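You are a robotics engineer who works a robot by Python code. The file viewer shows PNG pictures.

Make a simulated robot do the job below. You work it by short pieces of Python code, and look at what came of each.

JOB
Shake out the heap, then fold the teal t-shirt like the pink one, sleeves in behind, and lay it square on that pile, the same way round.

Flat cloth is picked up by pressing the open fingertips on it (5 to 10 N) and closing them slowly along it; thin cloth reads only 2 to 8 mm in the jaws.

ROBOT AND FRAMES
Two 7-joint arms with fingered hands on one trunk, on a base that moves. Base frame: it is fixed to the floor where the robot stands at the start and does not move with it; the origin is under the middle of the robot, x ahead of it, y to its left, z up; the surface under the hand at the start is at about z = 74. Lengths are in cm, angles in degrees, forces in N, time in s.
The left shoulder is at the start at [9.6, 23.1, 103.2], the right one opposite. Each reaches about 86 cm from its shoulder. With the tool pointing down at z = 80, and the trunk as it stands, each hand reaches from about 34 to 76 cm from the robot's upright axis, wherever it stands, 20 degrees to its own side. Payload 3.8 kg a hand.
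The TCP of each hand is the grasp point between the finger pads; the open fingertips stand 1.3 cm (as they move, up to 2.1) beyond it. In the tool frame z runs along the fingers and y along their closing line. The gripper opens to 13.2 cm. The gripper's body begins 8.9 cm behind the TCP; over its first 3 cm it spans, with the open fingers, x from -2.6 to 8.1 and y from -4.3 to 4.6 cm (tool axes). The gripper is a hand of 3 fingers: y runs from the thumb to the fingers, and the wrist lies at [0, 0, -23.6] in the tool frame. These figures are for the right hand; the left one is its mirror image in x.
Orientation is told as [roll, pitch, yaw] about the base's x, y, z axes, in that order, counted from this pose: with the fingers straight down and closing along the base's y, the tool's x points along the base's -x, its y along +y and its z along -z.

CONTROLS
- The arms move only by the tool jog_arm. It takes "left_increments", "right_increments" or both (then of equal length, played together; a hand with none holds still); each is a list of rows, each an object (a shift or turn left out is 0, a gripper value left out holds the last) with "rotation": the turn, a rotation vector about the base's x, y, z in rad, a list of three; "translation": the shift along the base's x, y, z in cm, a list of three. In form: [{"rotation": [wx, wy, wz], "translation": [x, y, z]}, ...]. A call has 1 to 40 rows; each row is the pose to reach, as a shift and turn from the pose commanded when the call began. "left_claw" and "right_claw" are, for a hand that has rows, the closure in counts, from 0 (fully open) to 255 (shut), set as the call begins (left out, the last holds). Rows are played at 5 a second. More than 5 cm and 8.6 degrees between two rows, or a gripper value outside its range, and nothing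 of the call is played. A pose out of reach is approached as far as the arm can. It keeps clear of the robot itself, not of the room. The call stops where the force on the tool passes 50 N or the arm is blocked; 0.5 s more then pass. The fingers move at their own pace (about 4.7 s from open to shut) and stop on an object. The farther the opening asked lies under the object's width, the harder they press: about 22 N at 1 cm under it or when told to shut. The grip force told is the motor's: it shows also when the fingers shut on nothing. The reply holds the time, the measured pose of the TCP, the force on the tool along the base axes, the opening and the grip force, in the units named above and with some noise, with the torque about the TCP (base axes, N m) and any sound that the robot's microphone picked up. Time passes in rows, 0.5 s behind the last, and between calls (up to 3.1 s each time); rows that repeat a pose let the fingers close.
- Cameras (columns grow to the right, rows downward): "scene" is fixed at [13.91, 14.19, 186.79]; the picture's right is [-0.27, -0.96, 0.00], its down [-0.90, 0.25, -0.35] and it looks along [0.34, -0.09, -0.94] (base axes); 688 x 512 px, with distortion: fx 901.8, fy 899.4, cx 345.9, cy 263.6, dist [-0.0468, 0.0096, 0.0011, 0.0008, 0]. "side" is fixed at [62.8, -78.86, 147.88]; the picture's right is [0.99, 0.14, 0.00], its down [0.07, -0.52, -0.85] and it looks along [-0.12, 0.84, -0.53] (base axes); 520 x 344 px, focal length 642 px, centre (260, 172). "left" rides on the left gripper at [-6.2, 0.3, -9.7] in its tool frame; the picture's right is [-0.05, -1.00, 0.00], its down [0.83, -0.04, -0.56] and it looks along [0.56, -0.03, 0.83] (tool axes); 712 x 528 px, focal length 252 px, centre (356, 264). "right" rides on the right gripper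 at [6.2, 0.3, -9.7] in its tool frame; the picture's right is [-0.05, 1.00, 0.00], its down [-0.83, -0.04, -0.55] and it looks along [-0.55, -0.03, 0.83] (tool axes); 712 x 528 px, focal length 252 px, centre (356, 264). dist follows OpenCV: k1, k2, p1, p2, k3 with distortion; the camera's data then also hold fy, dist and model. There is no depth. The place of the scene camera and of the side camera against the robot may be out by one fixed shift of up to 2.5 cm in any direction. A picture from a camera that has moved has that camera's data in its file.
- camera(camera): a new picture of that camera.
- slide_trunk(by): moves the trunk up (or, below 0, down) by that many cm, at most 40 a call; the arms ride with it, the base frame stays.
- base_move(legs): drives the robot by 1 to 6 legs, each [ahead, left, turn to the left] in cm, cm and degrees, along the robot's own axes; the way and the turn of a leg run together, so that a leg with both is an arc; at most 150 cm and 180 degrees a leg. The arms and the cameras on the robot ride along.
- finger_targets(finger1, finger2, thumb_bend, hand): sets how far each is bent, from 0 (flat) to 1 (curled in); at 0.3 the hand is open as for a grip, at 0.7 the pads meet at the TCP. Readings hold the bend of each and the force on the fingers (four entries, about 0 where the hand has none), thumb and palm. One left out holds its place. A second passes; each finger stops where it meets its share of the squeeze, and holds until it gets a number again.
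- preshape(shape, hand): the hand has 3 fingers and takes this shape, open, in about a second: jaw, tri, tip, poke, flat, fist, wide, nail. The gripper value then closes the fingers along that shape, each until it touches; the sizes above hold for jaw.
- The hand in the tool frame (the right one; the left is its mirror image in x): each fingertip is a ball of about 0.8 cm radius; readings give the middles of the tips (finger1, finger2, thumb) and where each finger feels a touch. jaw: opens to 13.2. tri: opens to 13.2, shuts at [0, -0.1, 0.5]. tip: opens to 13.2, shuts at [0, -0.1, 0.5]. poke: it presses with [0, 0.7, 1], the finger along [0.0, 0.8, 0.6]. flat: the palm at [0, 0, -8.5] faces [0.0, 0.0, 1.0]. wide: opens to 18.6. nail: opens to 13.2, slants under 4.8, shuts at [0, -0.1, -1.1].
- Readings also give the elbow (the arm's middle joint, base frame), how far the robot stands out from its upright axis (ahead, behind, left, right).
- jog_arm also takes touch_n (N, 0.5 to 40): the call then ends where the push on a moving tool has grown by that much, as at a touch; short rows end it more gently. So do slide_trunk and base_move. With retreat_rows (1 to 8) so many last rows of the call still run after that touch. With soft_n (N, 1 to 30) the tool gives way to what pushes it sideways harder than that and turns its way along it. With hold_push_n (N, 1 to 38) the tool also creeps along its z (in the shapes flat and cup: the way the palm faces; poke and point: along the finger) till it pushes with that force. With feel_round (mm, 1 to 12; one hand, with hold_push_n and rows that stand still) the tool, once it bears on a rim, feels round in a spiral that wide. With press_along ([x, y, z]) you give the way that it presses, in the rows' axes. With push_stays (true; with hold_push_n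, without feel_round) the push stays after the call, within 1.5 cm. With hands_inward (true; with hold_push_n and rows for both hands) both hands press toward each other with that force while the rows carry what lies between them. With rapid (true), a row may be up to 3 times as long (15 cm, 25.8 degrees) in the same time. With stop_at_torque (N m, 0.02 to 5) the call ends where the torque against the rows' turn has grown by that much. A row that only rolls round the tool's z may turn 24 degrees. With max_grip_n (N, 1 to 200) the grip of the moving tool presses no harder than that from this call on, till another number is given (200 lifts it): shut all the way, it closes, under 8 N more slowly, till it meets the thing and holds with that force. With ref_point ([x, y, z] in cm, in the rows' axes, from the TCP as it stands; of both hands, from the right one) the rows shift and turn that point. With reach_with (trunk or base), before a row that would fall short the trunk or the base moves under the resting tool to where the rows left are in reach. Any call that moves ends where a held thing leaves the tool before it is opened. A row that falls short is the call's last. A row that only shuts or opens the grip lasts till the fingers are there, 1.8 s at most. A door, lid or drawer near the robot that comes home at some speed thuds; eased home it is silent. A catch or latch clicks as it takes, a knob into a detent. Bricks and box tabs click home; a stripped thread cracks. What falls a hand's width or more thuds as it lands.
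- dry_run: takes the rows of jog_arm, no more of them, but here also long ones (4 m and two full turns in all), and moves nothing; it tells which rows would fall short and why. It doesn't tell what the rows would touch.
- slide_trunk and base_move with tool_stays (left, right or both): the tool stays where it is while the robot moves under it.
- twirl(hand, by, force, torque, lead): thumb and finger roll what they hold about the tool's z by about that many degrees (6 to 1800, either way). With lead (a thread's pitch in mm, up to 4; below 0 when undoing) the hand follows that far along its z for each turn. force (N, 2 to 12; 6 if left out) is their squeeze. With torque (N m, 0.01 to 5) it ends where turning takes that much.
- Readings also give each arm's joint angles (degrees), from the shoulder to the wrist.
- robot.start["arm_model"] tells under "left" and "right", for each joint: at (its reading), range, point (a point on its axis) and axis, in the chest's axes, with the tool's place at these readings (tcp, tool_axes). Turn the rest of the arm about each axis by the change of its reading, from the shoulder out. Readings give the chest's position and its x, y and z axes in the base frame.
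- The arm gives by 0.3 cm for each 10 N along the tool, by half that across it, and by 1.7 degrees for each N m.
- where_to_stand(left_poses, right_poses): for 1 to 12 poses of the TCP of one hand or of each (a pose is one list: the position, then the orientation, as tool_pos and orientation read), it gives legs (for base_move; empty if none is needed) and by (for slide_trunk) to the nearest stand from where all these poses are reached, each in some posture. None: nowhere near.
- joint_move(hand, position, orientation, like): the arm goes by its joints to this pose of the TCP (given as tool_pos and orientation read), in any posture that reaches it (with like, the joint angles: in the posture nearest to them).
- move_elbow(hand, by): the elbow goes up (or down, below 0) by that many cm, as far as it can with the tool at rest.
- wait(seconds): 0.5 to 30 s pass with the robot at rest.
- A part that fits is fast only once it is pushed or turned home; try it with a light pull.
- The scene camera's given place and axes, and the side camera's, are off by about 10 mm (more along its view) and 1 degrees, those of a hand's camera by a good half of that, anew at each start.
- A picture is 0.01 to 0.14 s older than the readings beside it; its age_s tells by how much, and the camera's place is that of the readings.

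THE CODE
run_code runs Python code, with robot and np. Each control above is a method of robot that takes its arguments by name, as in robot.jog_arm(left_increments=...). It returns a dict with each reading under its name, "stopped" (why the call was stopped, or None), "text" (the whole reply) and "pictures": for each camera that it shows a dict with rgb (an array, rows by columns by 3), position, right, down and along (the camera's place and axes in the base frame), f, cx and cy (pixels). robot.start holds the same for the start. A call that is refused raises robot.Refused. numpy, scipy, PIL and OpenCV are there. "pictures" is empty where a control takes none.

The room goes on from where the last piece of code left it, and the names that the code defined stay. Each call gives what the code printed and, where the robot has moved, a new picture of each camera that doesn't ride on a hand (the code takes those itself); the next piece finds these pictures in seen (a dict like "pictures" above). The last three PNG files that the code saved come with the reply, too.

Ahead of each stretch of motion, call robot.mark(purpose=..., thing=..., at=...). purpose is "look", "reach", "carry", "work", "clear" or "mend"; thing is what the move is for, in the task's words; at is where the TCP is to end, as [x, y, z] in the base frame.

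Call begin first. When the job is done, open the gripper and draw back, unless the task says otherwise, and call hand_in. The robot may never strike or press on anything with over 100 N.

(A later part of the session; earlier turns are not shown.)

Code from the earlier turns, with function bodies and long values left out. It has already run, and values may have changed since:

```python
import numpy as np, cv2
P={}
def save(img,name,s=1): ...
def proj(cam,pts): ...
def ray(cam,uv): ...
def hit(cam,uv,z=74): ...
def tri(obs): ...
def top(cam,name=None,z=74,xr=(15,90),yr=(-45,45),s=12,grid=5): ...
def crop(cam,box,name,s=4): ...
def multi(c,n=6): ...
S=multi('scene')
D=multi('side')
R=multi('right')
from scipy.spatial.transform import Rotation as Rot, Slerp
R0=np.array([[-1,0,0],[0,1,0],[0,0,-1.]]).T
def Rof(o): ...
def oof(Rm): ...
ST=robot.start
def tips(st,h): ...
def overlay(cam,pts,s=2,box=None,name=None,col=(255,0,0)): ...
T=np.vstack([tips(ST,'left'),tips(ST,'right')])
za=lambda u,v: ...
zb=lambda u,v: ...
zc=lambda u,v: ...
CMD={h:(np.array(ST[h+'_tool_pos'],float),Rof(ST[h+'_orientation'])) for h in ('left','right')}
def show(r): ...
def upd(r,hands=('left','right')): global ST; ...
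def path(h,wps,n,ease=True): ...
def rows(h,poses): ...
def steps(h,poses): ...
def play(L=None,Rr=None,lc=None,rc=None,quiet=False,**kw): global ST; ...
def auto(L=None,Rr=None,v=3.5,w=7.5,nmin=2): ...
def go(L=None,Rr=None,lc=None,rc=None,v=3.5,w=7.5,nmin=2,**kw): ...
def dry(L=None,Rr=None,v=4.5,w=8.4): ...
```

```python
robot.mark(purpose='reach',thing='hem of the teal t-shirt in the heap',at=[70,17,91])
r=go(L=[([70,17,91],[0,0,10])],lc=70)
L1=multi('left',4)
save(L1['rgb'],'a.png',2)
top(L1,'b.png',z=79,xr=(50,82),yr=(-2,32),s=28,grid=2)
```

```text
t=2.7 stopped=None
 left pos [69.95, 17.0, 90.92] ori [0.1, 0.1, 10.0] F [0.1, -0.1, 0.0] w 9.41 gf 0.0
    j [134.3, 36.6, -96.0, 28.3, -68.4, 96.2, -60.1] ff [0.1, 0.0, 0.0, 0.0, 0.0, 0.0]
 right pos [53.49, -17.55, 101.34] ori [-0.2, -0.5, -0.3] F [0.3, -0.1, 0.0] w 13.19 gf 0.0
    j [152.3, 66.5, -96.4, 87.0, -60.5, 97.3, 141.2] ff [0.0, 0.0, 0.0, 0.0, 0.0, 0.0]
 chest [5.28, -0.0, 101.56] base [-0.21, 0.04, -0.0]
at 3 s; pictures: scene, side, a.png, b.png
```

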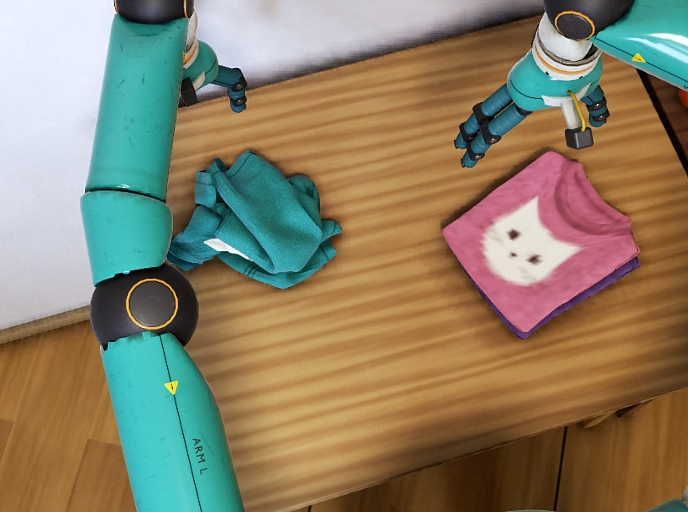

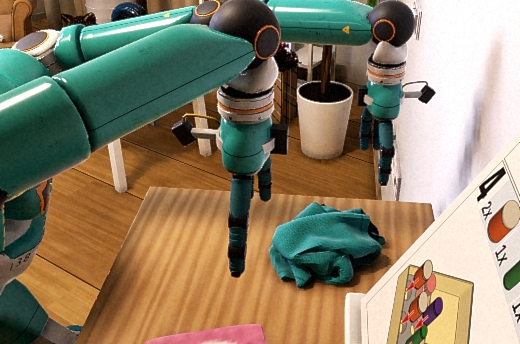

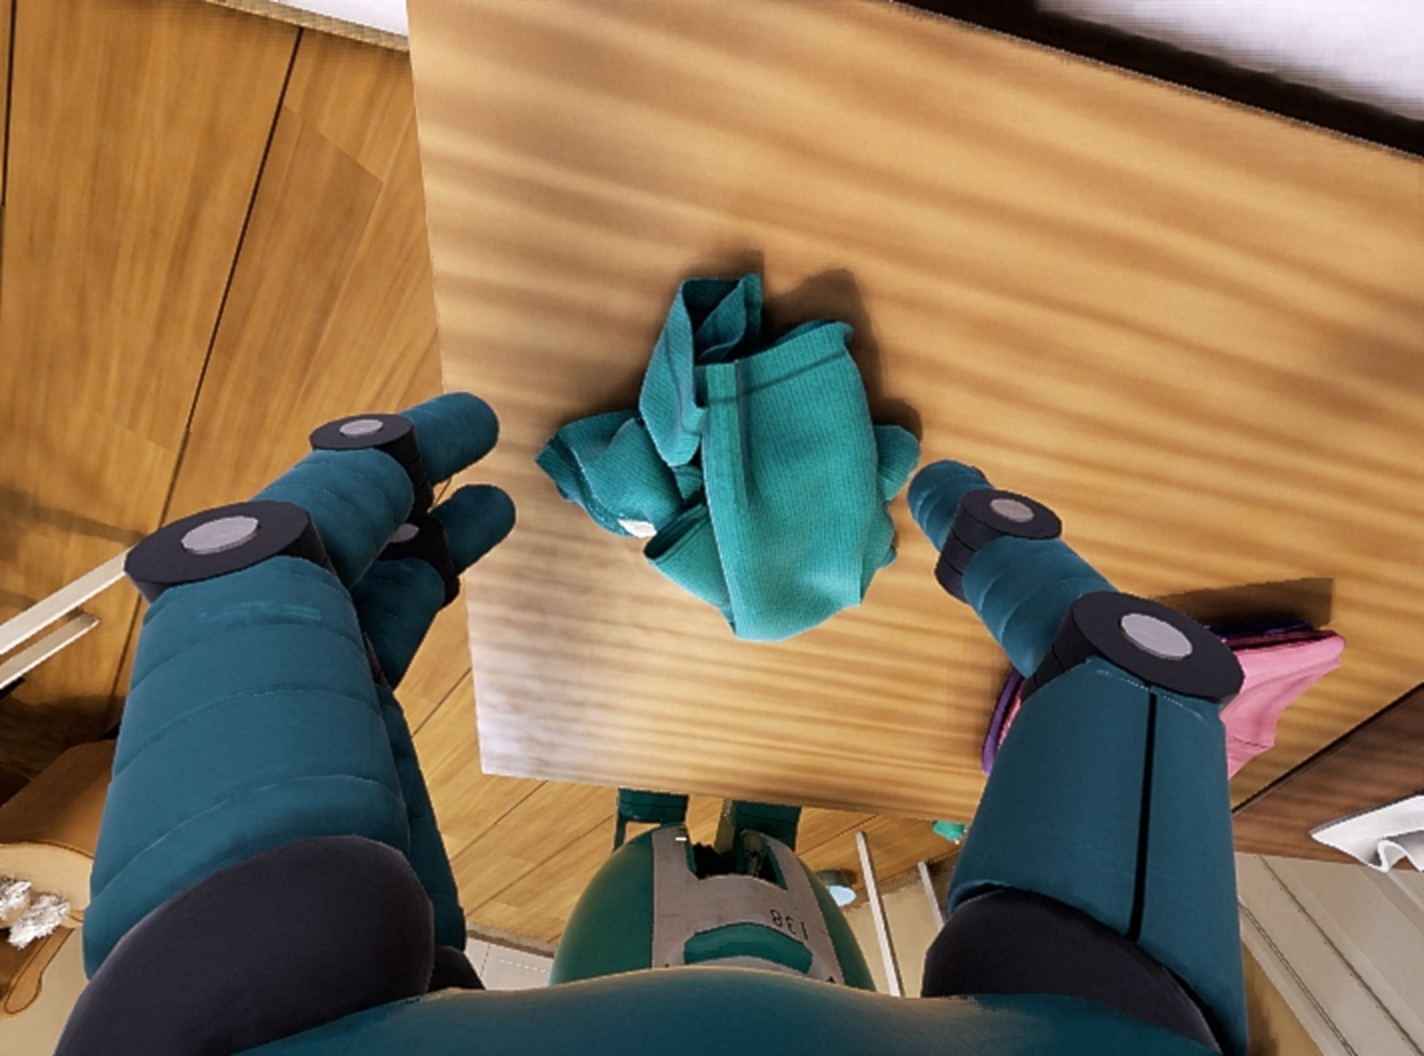

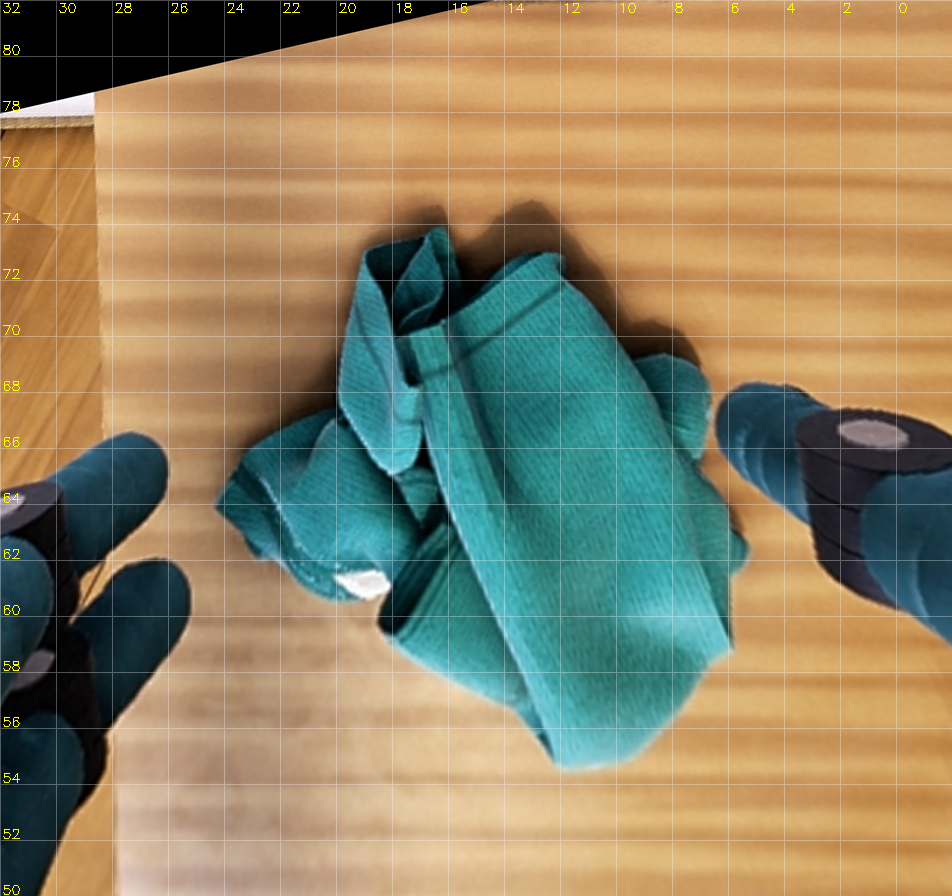

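```python
L1=multi('left',12)
crop(L1,(255,120,475,330),'a.png',5.5)
crop(L1,(305,125,440,245),'b.png',9)
```

```text
at 3 s; pictures: a.png, b.png
```

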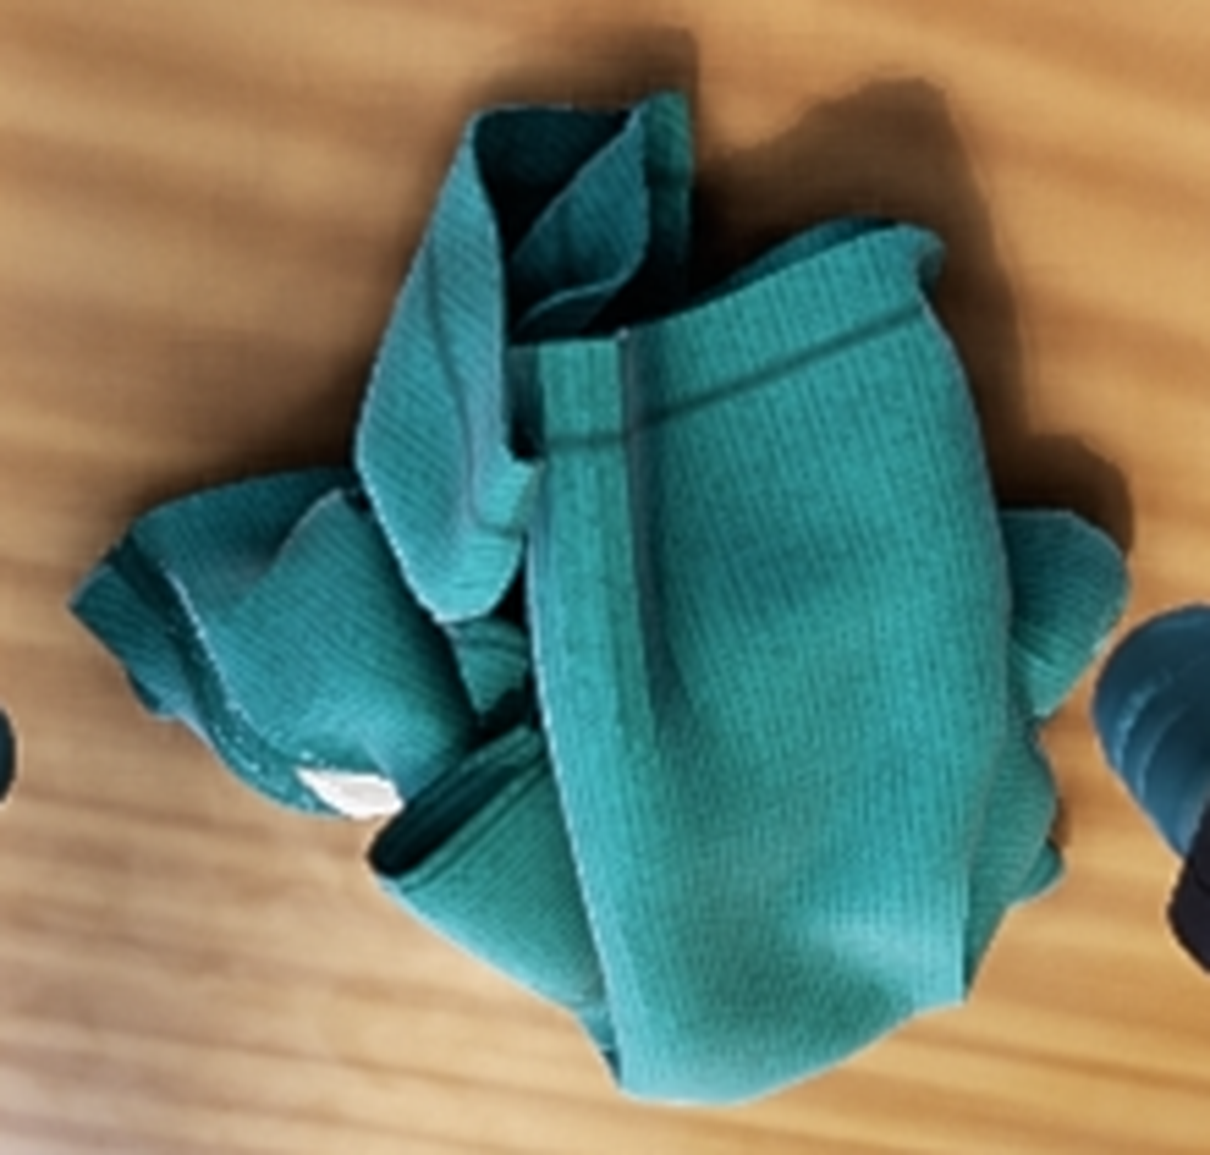

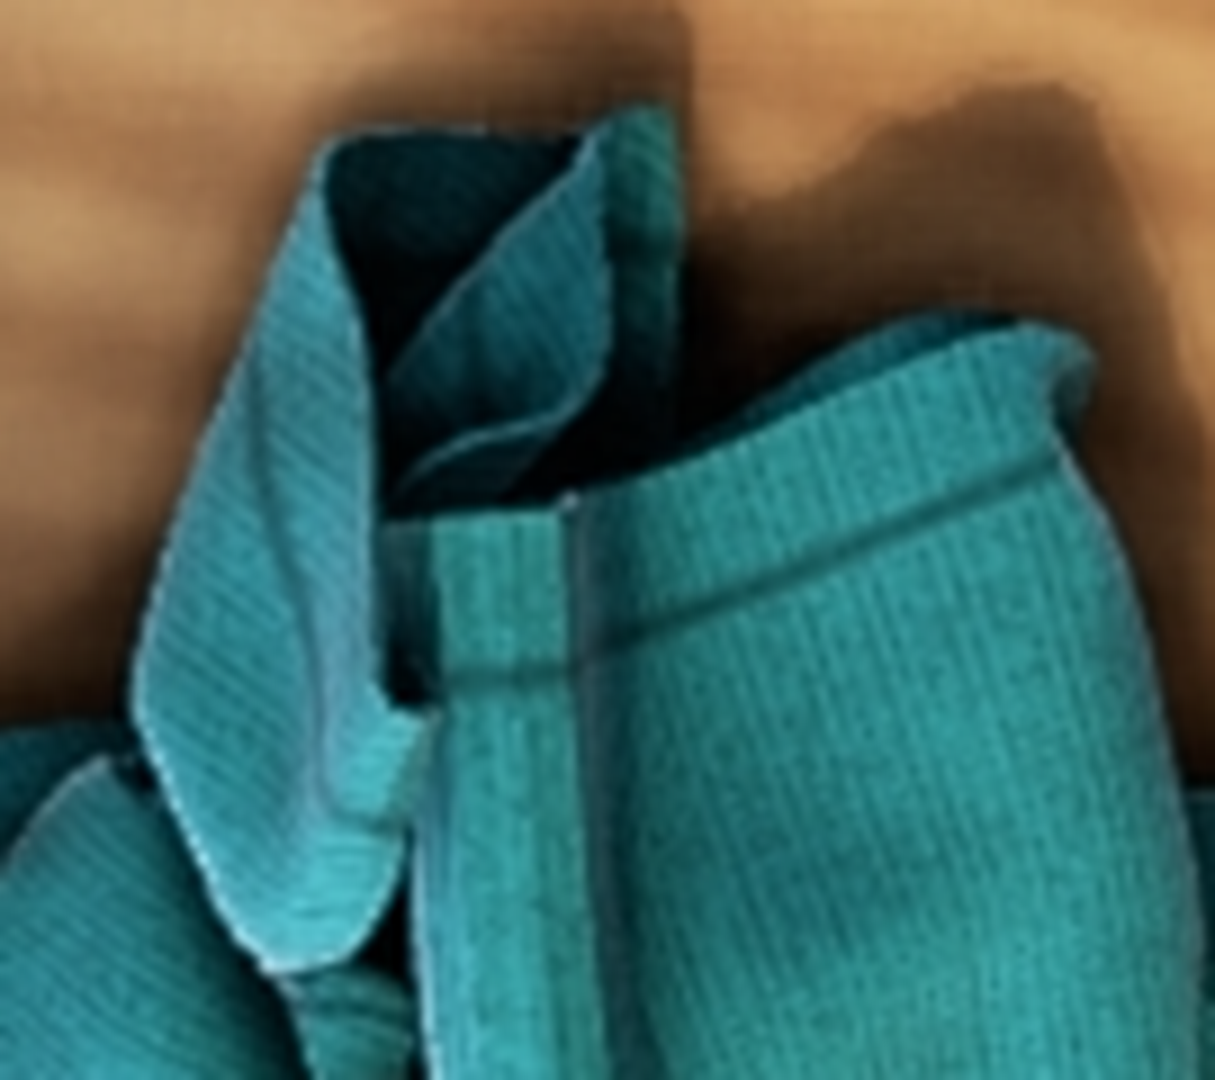

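```python
S2=multi('scene');D2=multi('side')
T2=tips(ST,'left');print(T2, ST['left_fingertips'])
overlay(L1,T2,3,box=(180,160,540,320),name='a.png')
overlay(D2,T2,8,box=(340,110,440,210),name='b.png')
overlay(S2,T2,8,box=(180,50,280,150),name='c.png')
zl=lambda u,v:(305+u/9-.5,125+v/9-.5)
for n,a,b,l in [('C',(370,160),(775,215),(565,505)),('A',(550,115),(850,400),(1020,322)),('D',(255,235),(725,172),(400,705))]:
    print(n,tri([(S,za(*a)),(L1,zl(*l))]),tri([(D,zb(*b)),(L1,zl(*l))]))
print(tri([(D,zb(870,365)),(L1,zl(640,105))]))
```

```text
[[70.16980825 22.7159767  90.36764623]
 [67.82322885 22.26145266 90.45174751]
 [70.92903831 11.38548779 90.47007044]] [[-1.21, 5.59, 0.56], [1.18, 5.55, 0.48], [0.01, -5.7, 0.44]]
C (array([70.99440867, 16.13574405, 80.78198715]), [0.27830381832999024, 0.27830381832998347]) (array([69.79188377, 16.56043286, 80.28217632]), [1.0259645780804998, 1.0259645780804882])
A (array([72.83241394, 11.72649011, 77.14201518]), [0.42341034882737694, 0.42341034882737033]) (array([71.99036024, 12.24898693, 77.16680783]), [0.7225389856101738, 0.7225389856101712])
D (array([69.26884716, 18.18809865, 82.00911918]), [0.7013428583285055, 0.7013428583285087]) (array([68.05280197, 17.64219213, 80.902855  ]), [0.8600040901211181, 0.8600040901211253])
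(array([72.82274538, 16.21898345, 75.50504837]), [0.7220198569704313, 0.7220198569704231])
at 3 s; pictures: a.png, b.png, c.png
```

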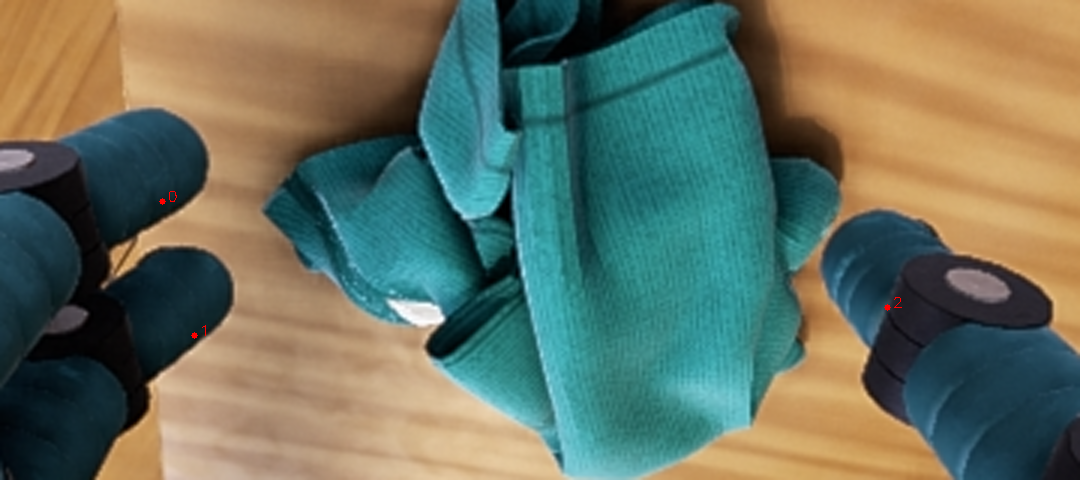

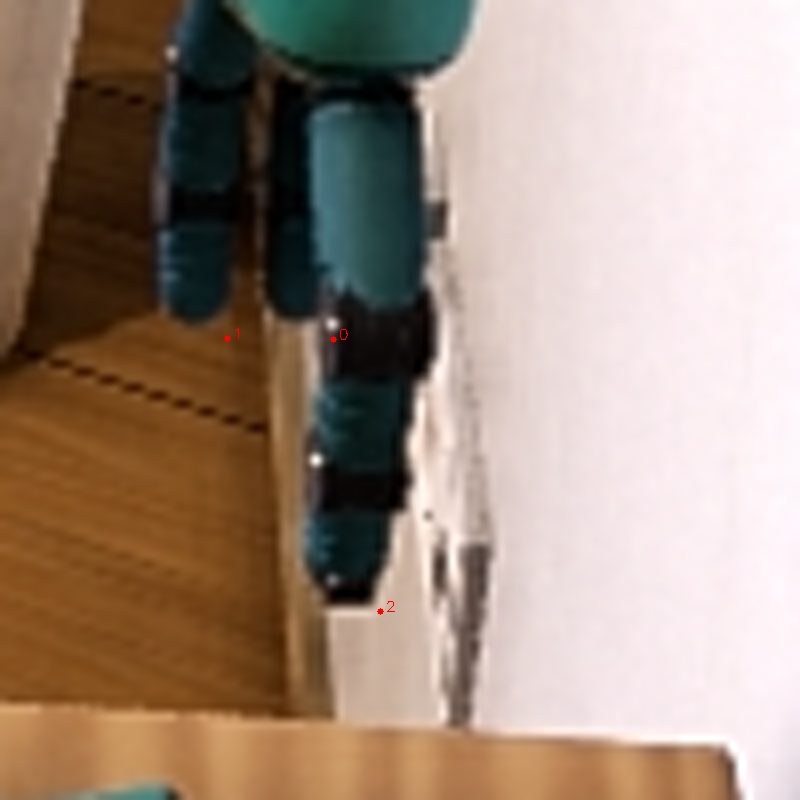

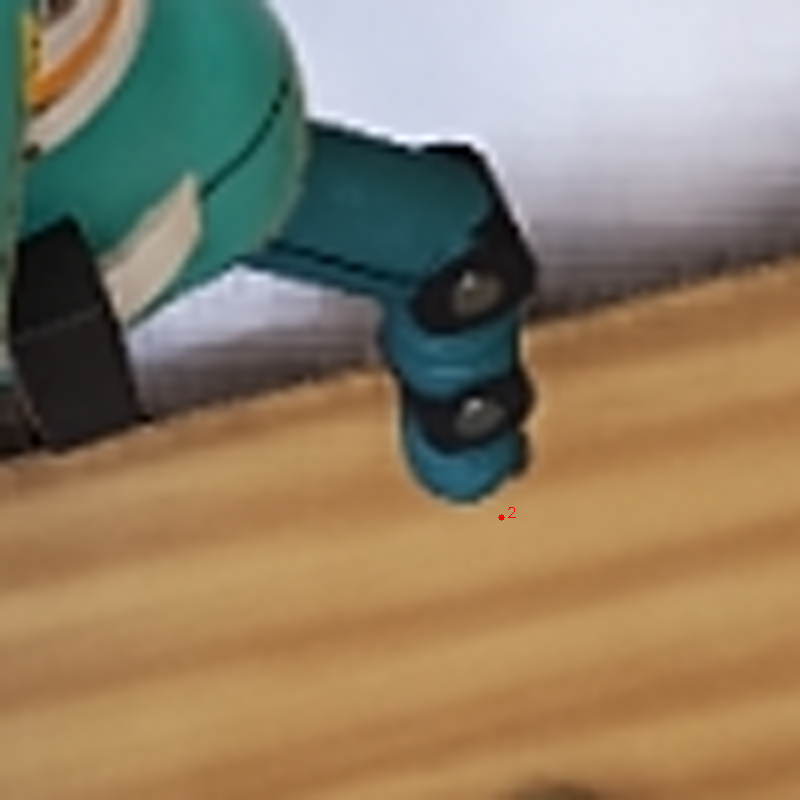

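```python
from scipy.optimize import least_squares
def uz(u,v,box,s): return (box[0]+(u+.5)/s-.5, box[1]+(v+.5)/s-.5)
CORR={c:np.zeros(6) for c in ('scene','side','left','right')}
def fix(name,cam,c=None):
    c=CORR[name] if c is None else c
    M=np.stack([cam['right'],cam['down'],cam['along']],1)
    U,_,Vt=np.linalg.svd(M);M=U@Vt
    M2=M@Rot.from_rotvec(np.radians(c[3:])).as_matrix()
    o=dict(cam);o['position']=cam['position']+M@c[:3];o['right'],o['down'],o['along']=M2.T
    return o
KNOWN=[] # name, cam, uv, point, sigma_cm
for i,uv in enumerate([(160,155),(188,292),(872,258)]): KNOWN.append(('left',L1,uz(*uv,(180,160),3),T2[i],0.08))
for i,uv in enumerate([(282,320),(303,388),(767,378)]): KNOWN.append(('left',P['left'],uz(*uv,(0,0),1.5),T[i],0.12))
for i,uv in zip((5,3,4),[(300,390),(752,335),(735,400)]): KNOWN.append(('right',P['right'],uz(*uv,(0,0),1.5),T[i],0.12))
for i,uv in enumerate([(300,285),(195,290),(348,565)]): KNOWN.append(('side',D2,uz(*uv,(340,110),8),T2[i],0.35))
KNOWN.append(('scene',S2,uz(463,452,(180,50),8),T2[2],0.3))
for i,uv in zip((2,1,3,4,5),[(450,608),(150,703),(936,320),(924,285),(1195,238)]): KNOWN.append(('scene',S,uz(*uv,(0,0),2),T[i],0.35))
for i,uv in zip((4,5),[(460,380),(347,672)]): KNOWN.append(('side',D,uz(*uv,(150,100),4),T[i],0.35))
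TIES=[ ([('scene',S,za(370,160)),('side',D,zb(775,215)),('left',L1,zl(565,505))],None),
 ([('scene',S,za(360,585)),('side',D,zb(450,132)),('left',L1,uz(370,858,(255,120),5.5)),('right',R,uz(872,412,(440,110),4.5))],None),
 ([('scene',S,za(1055,550)),('side',D,zb(355,645)),('right',R,uz(212,335,(440,110),4.5))],None),
 ([('scene',S,zc(397,447)),('right',R,uz(506,203,(0,0),1.5))],None),
 ([('scene',S,zc(490,560)),('right',R,uz(483,145,(0,0),1.5))],None),
 ([('scene',S,zc(450,888)),('left',P['left'],uz(967,308,(0,0),1.5))],None),
 ([('side',D,(150,187)),('left',P['left'],uz(492,381,(0,0),1.5)),('left',L1,uz(482,772,(0,0),2))],'t'),
 ([('side',D,(432,204)),('scene',S,(97.5,130)),('right',R,uz(907,443,(0,0),1.5))],'t'),
]
names=list(CORR)
def bundle():
    x0=np.r_[np.zeros(24),74,np.concatenate([tri([(c,uv) for n,c,uv in t[0]])[0] for t in TIES])]
    def res(x):
        C={n:x[6*i:6*i+6] for i,n in enumerate(names)};out=[]
        for n in names:
            out+=list(C[n][:3]/(1.5 if n in('scene','side') else .5))+list(C[n][3:]/(1 if n in('scene','side') else .6))
        out.append((x[24]-74)/ZS)
        def e(n,c,uv,p,s):
            cc=fix(n,c,C[n]);d=np.linalg.norm(p-cc['position'])
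            return list((proj(cc,p)-uv)*d/cc['f']/s)
        for n,c,uv,p,s in KNOWN: out+=e(n,c,uv,p,s)
        for i,(ob,k) in enumerate(TIES):
            p=x[25+3*i:28+3*i]
            for n,c,uv in ob: out+=e(n,c,uv,p,0.25)
            if k: out.append((p[2]-x[24])/.05)
        return np.array(out)
    s=least_squares(res,x0,loss='soft_l1')
    for i,n in enumerate(names): CORR[n]=s.x[6*i:6*i+6];print(n,CORR[n].round(2))
    print('table',s.x[24],'rms',np.sqrt(np.mean(s.fun**2)));print(s.x[25:].reshape(-1,3).round(2))
ZS=0.7
bundle()
```

```text
scene [ 0.34  0.41  0.97 -0.1   0.09 -0.76]
side [ 1.38  0.02  0.25 -0.48 -0.25  0.1 ]
left [ 0.01  0.72 -0.06  0.08  0.59  0.21]
right [ 0.42  0.21 -0.62  0.43  0.31 -0.12]
table 73.21934855456027 rms 0.5464550851498431
[[ 70.08  15.8   80.11]
 [ 59.93  18.09  80.39]
 [ 58.7    1.84  74.34]
 [ 50.84 -19.13  78.03]
 [ 46.87 -20.5   78.16]
 [ 37.97 -16.24  77.94]
 [ 24.71  29.22  73.22]
 [ 82.76  31.16  73.22]]
at 3 s; pictures: none, as the robot has not moved
```

```python
def cam(c,n=3): return fix(c,multi(c,n))
robot.mark(purpose='reach',thing='hem corner of the teal t-shirt',at=[68.1,15.4,79.0])
r=go(L=[([68.4,15.5,84],[0,0,12]),([68.1,15.4,79.0],[0,0,12])],lc=192,nmin=13)
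L2=cam('left');D3=cam('side')
crop(L2,(200,110,520,370),'a.png',3.5)
crop(D3,(280,140,440,300),'b.png',6)
```

```text
t=5.6 stopped=None
 left pos [68.08, 15.43, 79.05] ori [-0.2, 0.3, 12.1] F [-0.1, 0.0, 0.1] w 3.17 gf 0.0
    j [126.4, 42.4, -99.2, 49.8, -68.7, 80.6, -46.3] ff [0.1, 0.1, 0.0, 0.0, 0.0, 0.0]
 right pos [53.49, -17.55, 101.33] ori [-0.2, -0.5, -0.3] F [0.2, 0.2, 0.0] w 13.19 gf 0.1
    j [152.3, 66.5, -96.4, 87.0, -60.5, 97.2, 141.2] ff [0.1, 0.0, 0.0, 0.0, 0.1, 0.1]
 chest [5.29, 0.0, 101.62] base [-0.21, 0.04, -0.0]
at 6 s; pictures: scene, side, a.png, b.png
```

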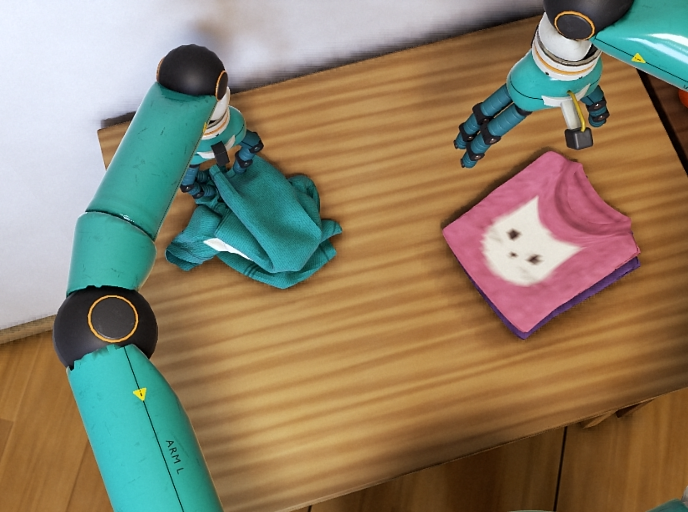

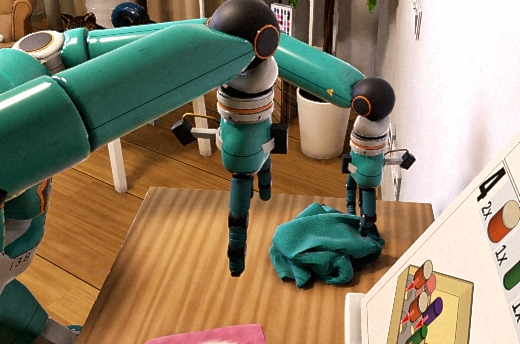

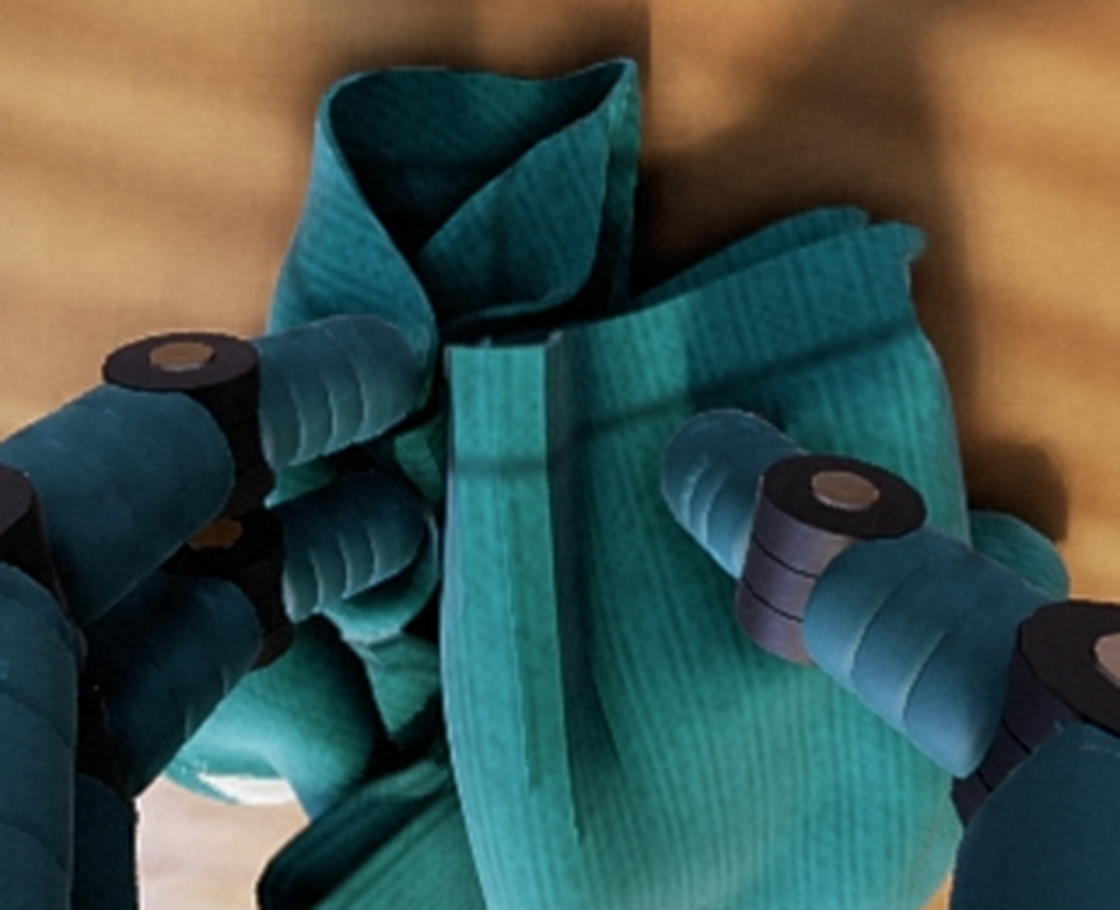

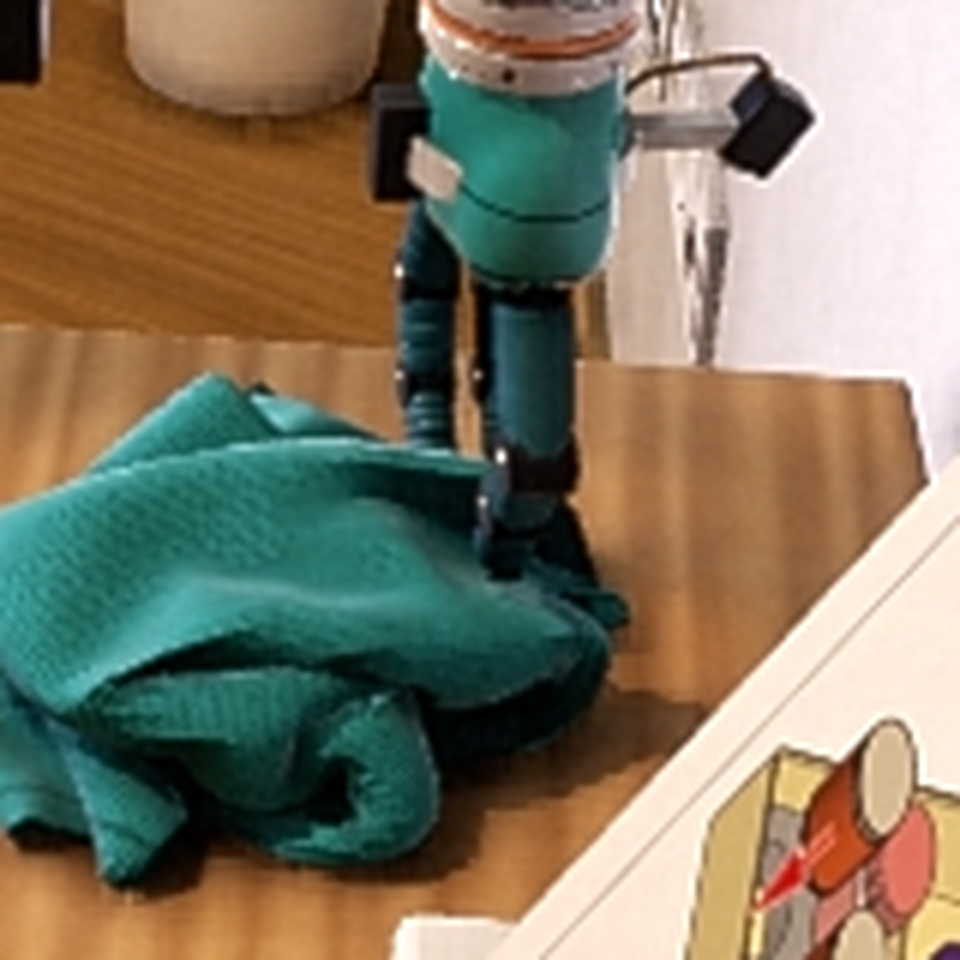

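```python
q=path('left',[([67.8,15.4,78.3],None)],2)
r=play(L=q+[q[-1]]*6,lc=255)
print(r['left_fingertips'])
L2=cam('left')
crop(L2,(200,110,520,370),'a.png',3)
```

```text
t=7.7 stopped=None
 left pos [67.86, 15.42, 78.34] ori [-0.2, 0.3, 12.0] F [0.0, 0.1, 0.3] w 0.0 gf 21.2
    j [125.8, 42.8, -99.3, 51.1, -69.0, 79.7, -45.6] ff [0.0, 0.1, 0.0, 0.0, 0.0, 0.0]
 right pos [53.48, -17.55, 101.33] ori [-0.2, -0.5, -0.3] F [0.0, 0.2, -0.2] w 13.19 gf 0.1
    j [152.3, 66.5, -96.4, 87.0, -60.5, 97.2, 141.2] ff [0.1, 0.0, 0.1, 0.1, 0.0, 0.1]
 chest [5.29, 0.0, 101.62] base [-0.21, 0.04, -0.0]
[[-1.18, 0.68, 0.64], [1.2, 0.81, 0.67], [0.05, -0.85, 0.63]]
at 8 s; pictures: scene, side, a.png
```

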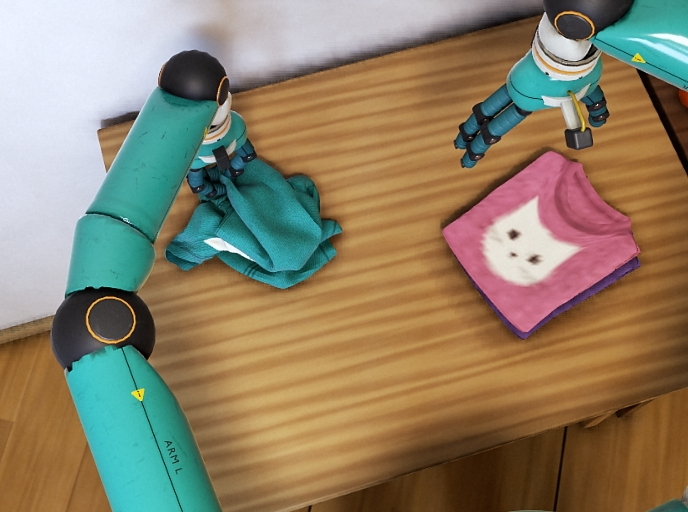

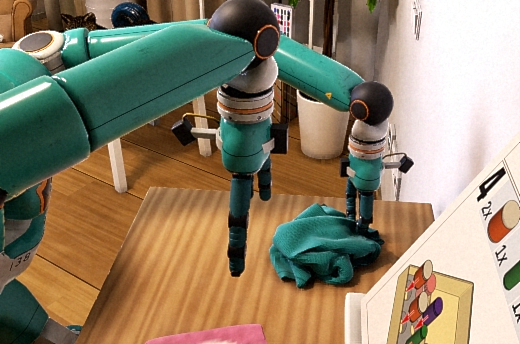

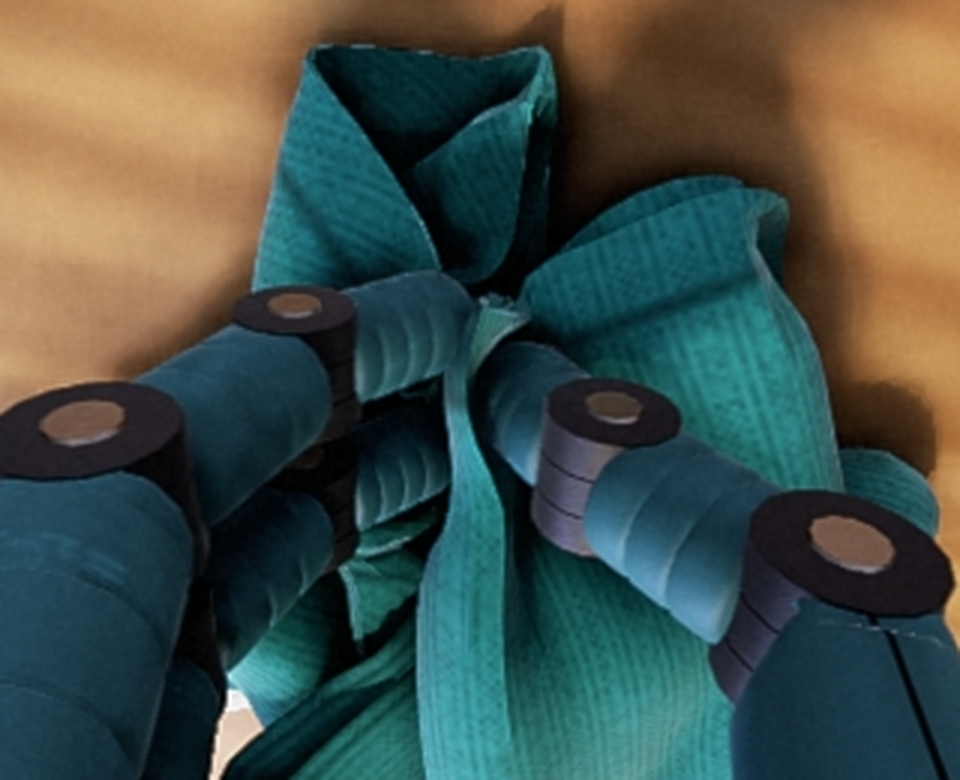

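```python
W=[([66,15,88],[0,-5,5]),([58,13,108],[0,-35,-45])]
d=dry(L=W+[([52,12,125],[0,-45,-60])])
robot.mark(purpose='work',thing='lift the teal t-shirt out of the heap',at=[58,13,108])
r=go(L=W,v=3)
L2=cam('left');R2=cam('right')
save(L2['rgb'],'a.png',1.5);save(R2['rgb'],'b.png',1.5)
```

```text
every row is in reach
left fingertips at the last pose, as now bent (base frame): [[53.3, 11.2, 125.4], [52.5, 12.7, 123.7], [51.4, 11.2, 124.6]]
t=14.1 stopped=None
 left pos [57.99, 12.99, 108.05] ori [0.1, -35.1, -45.0] F [0.0, 0.1, -0.7] w 0.0 gf 21.9
    j [146.7, 77.6, -81.5, 96.7, -67.8, 72.5, -80.2] ff [0.0, 0.0, 0.0, 0.0, 0.0, 0.1]
 right pos [53.48, -17.55, 101.33] ori [-0.2, -0.4, -0.3] F [-0.2, 0.2, -0.4] w 13.19 gf 0.0
    j [152.4, 66.5, -96.4, 87.0, -60.4, 97.3, 141.2] ff [0.1, 0.0, 0.0, 0.0, 0.0, 0.0]
 chest [5.27, -0.01, 101.54] base [-0.21, 0.04, -0.0]
at 14 s; pictures: scene, side, a.png, b.png
```

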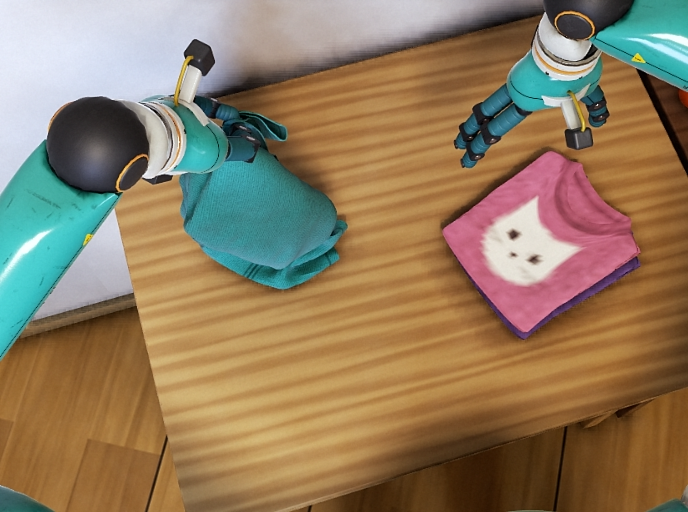

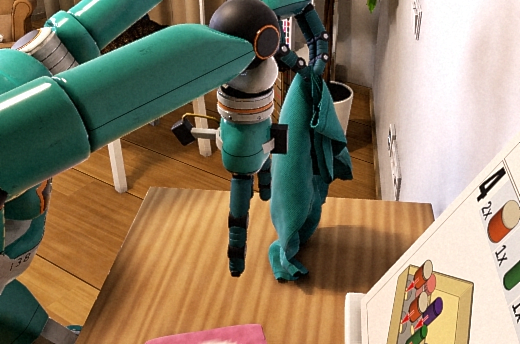

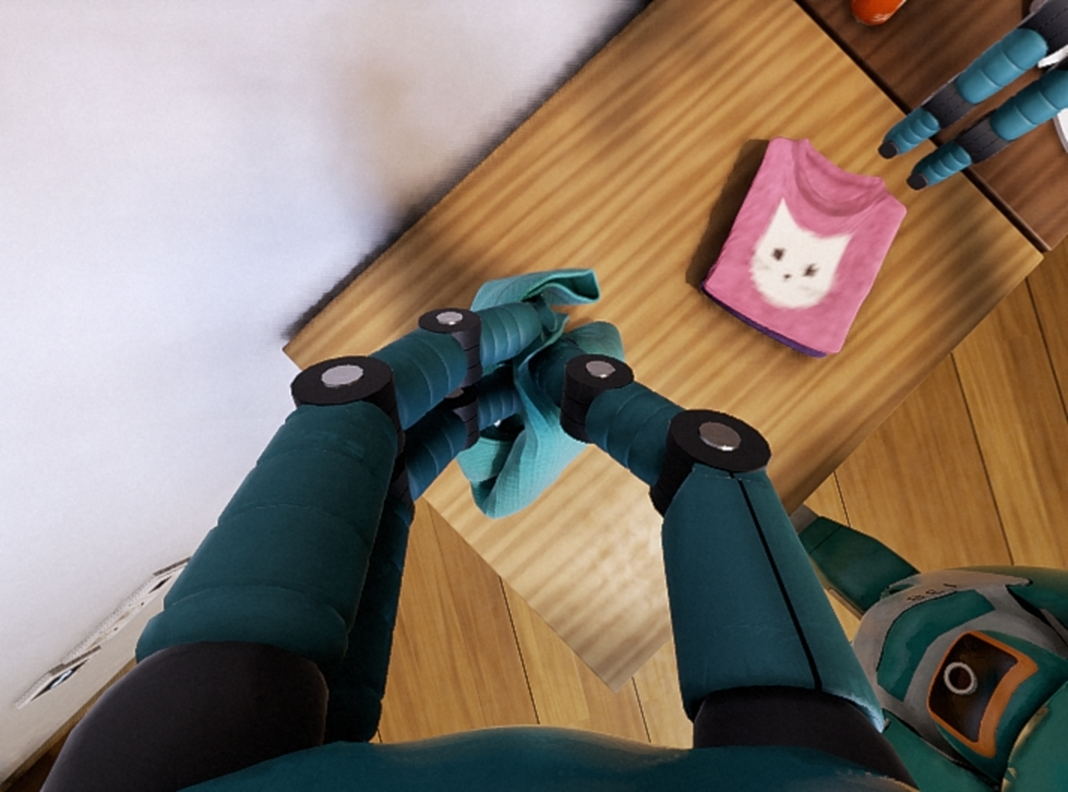

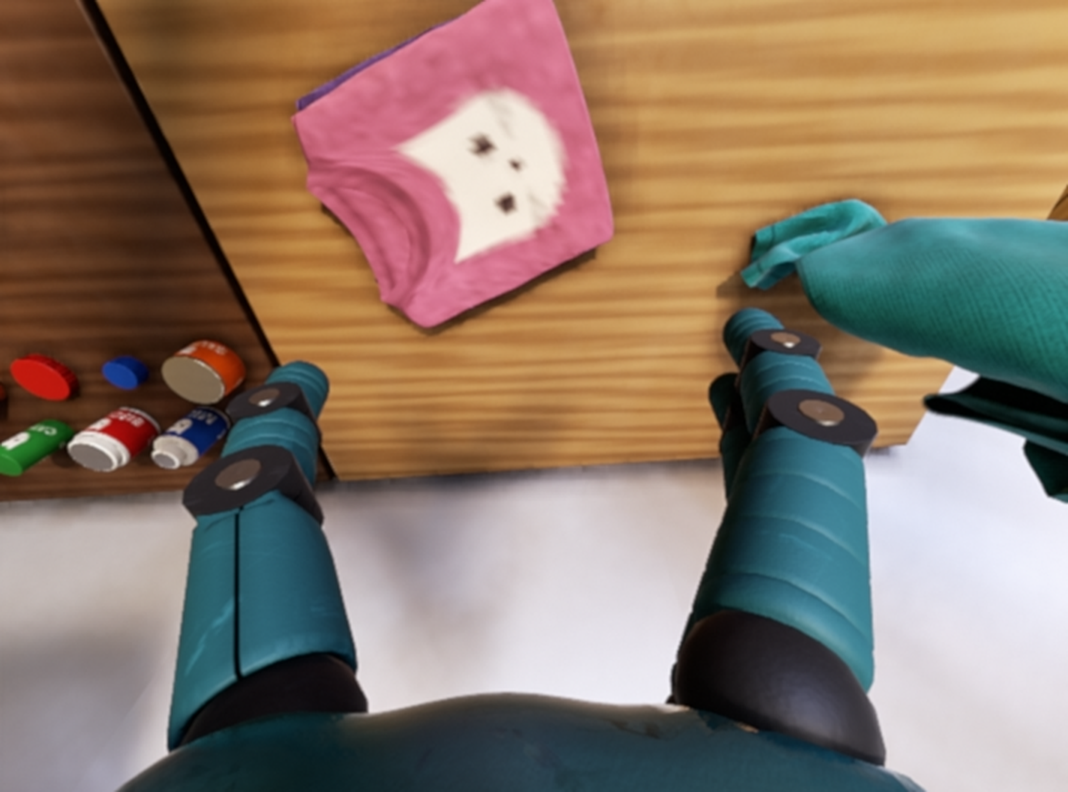

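```python
D3=cam('side',8);S3=cam('scene',8);L2=cam('left',6)
crop(D3,(245,50,385,295),'a.png',5)
crop(S3,(160,70,370,300),'b.png',5)
crop(L2,(280,150,440,360),'c.png',5.5)
```

```text
at 15 s; pictures: a.png, b.png, c.png
```

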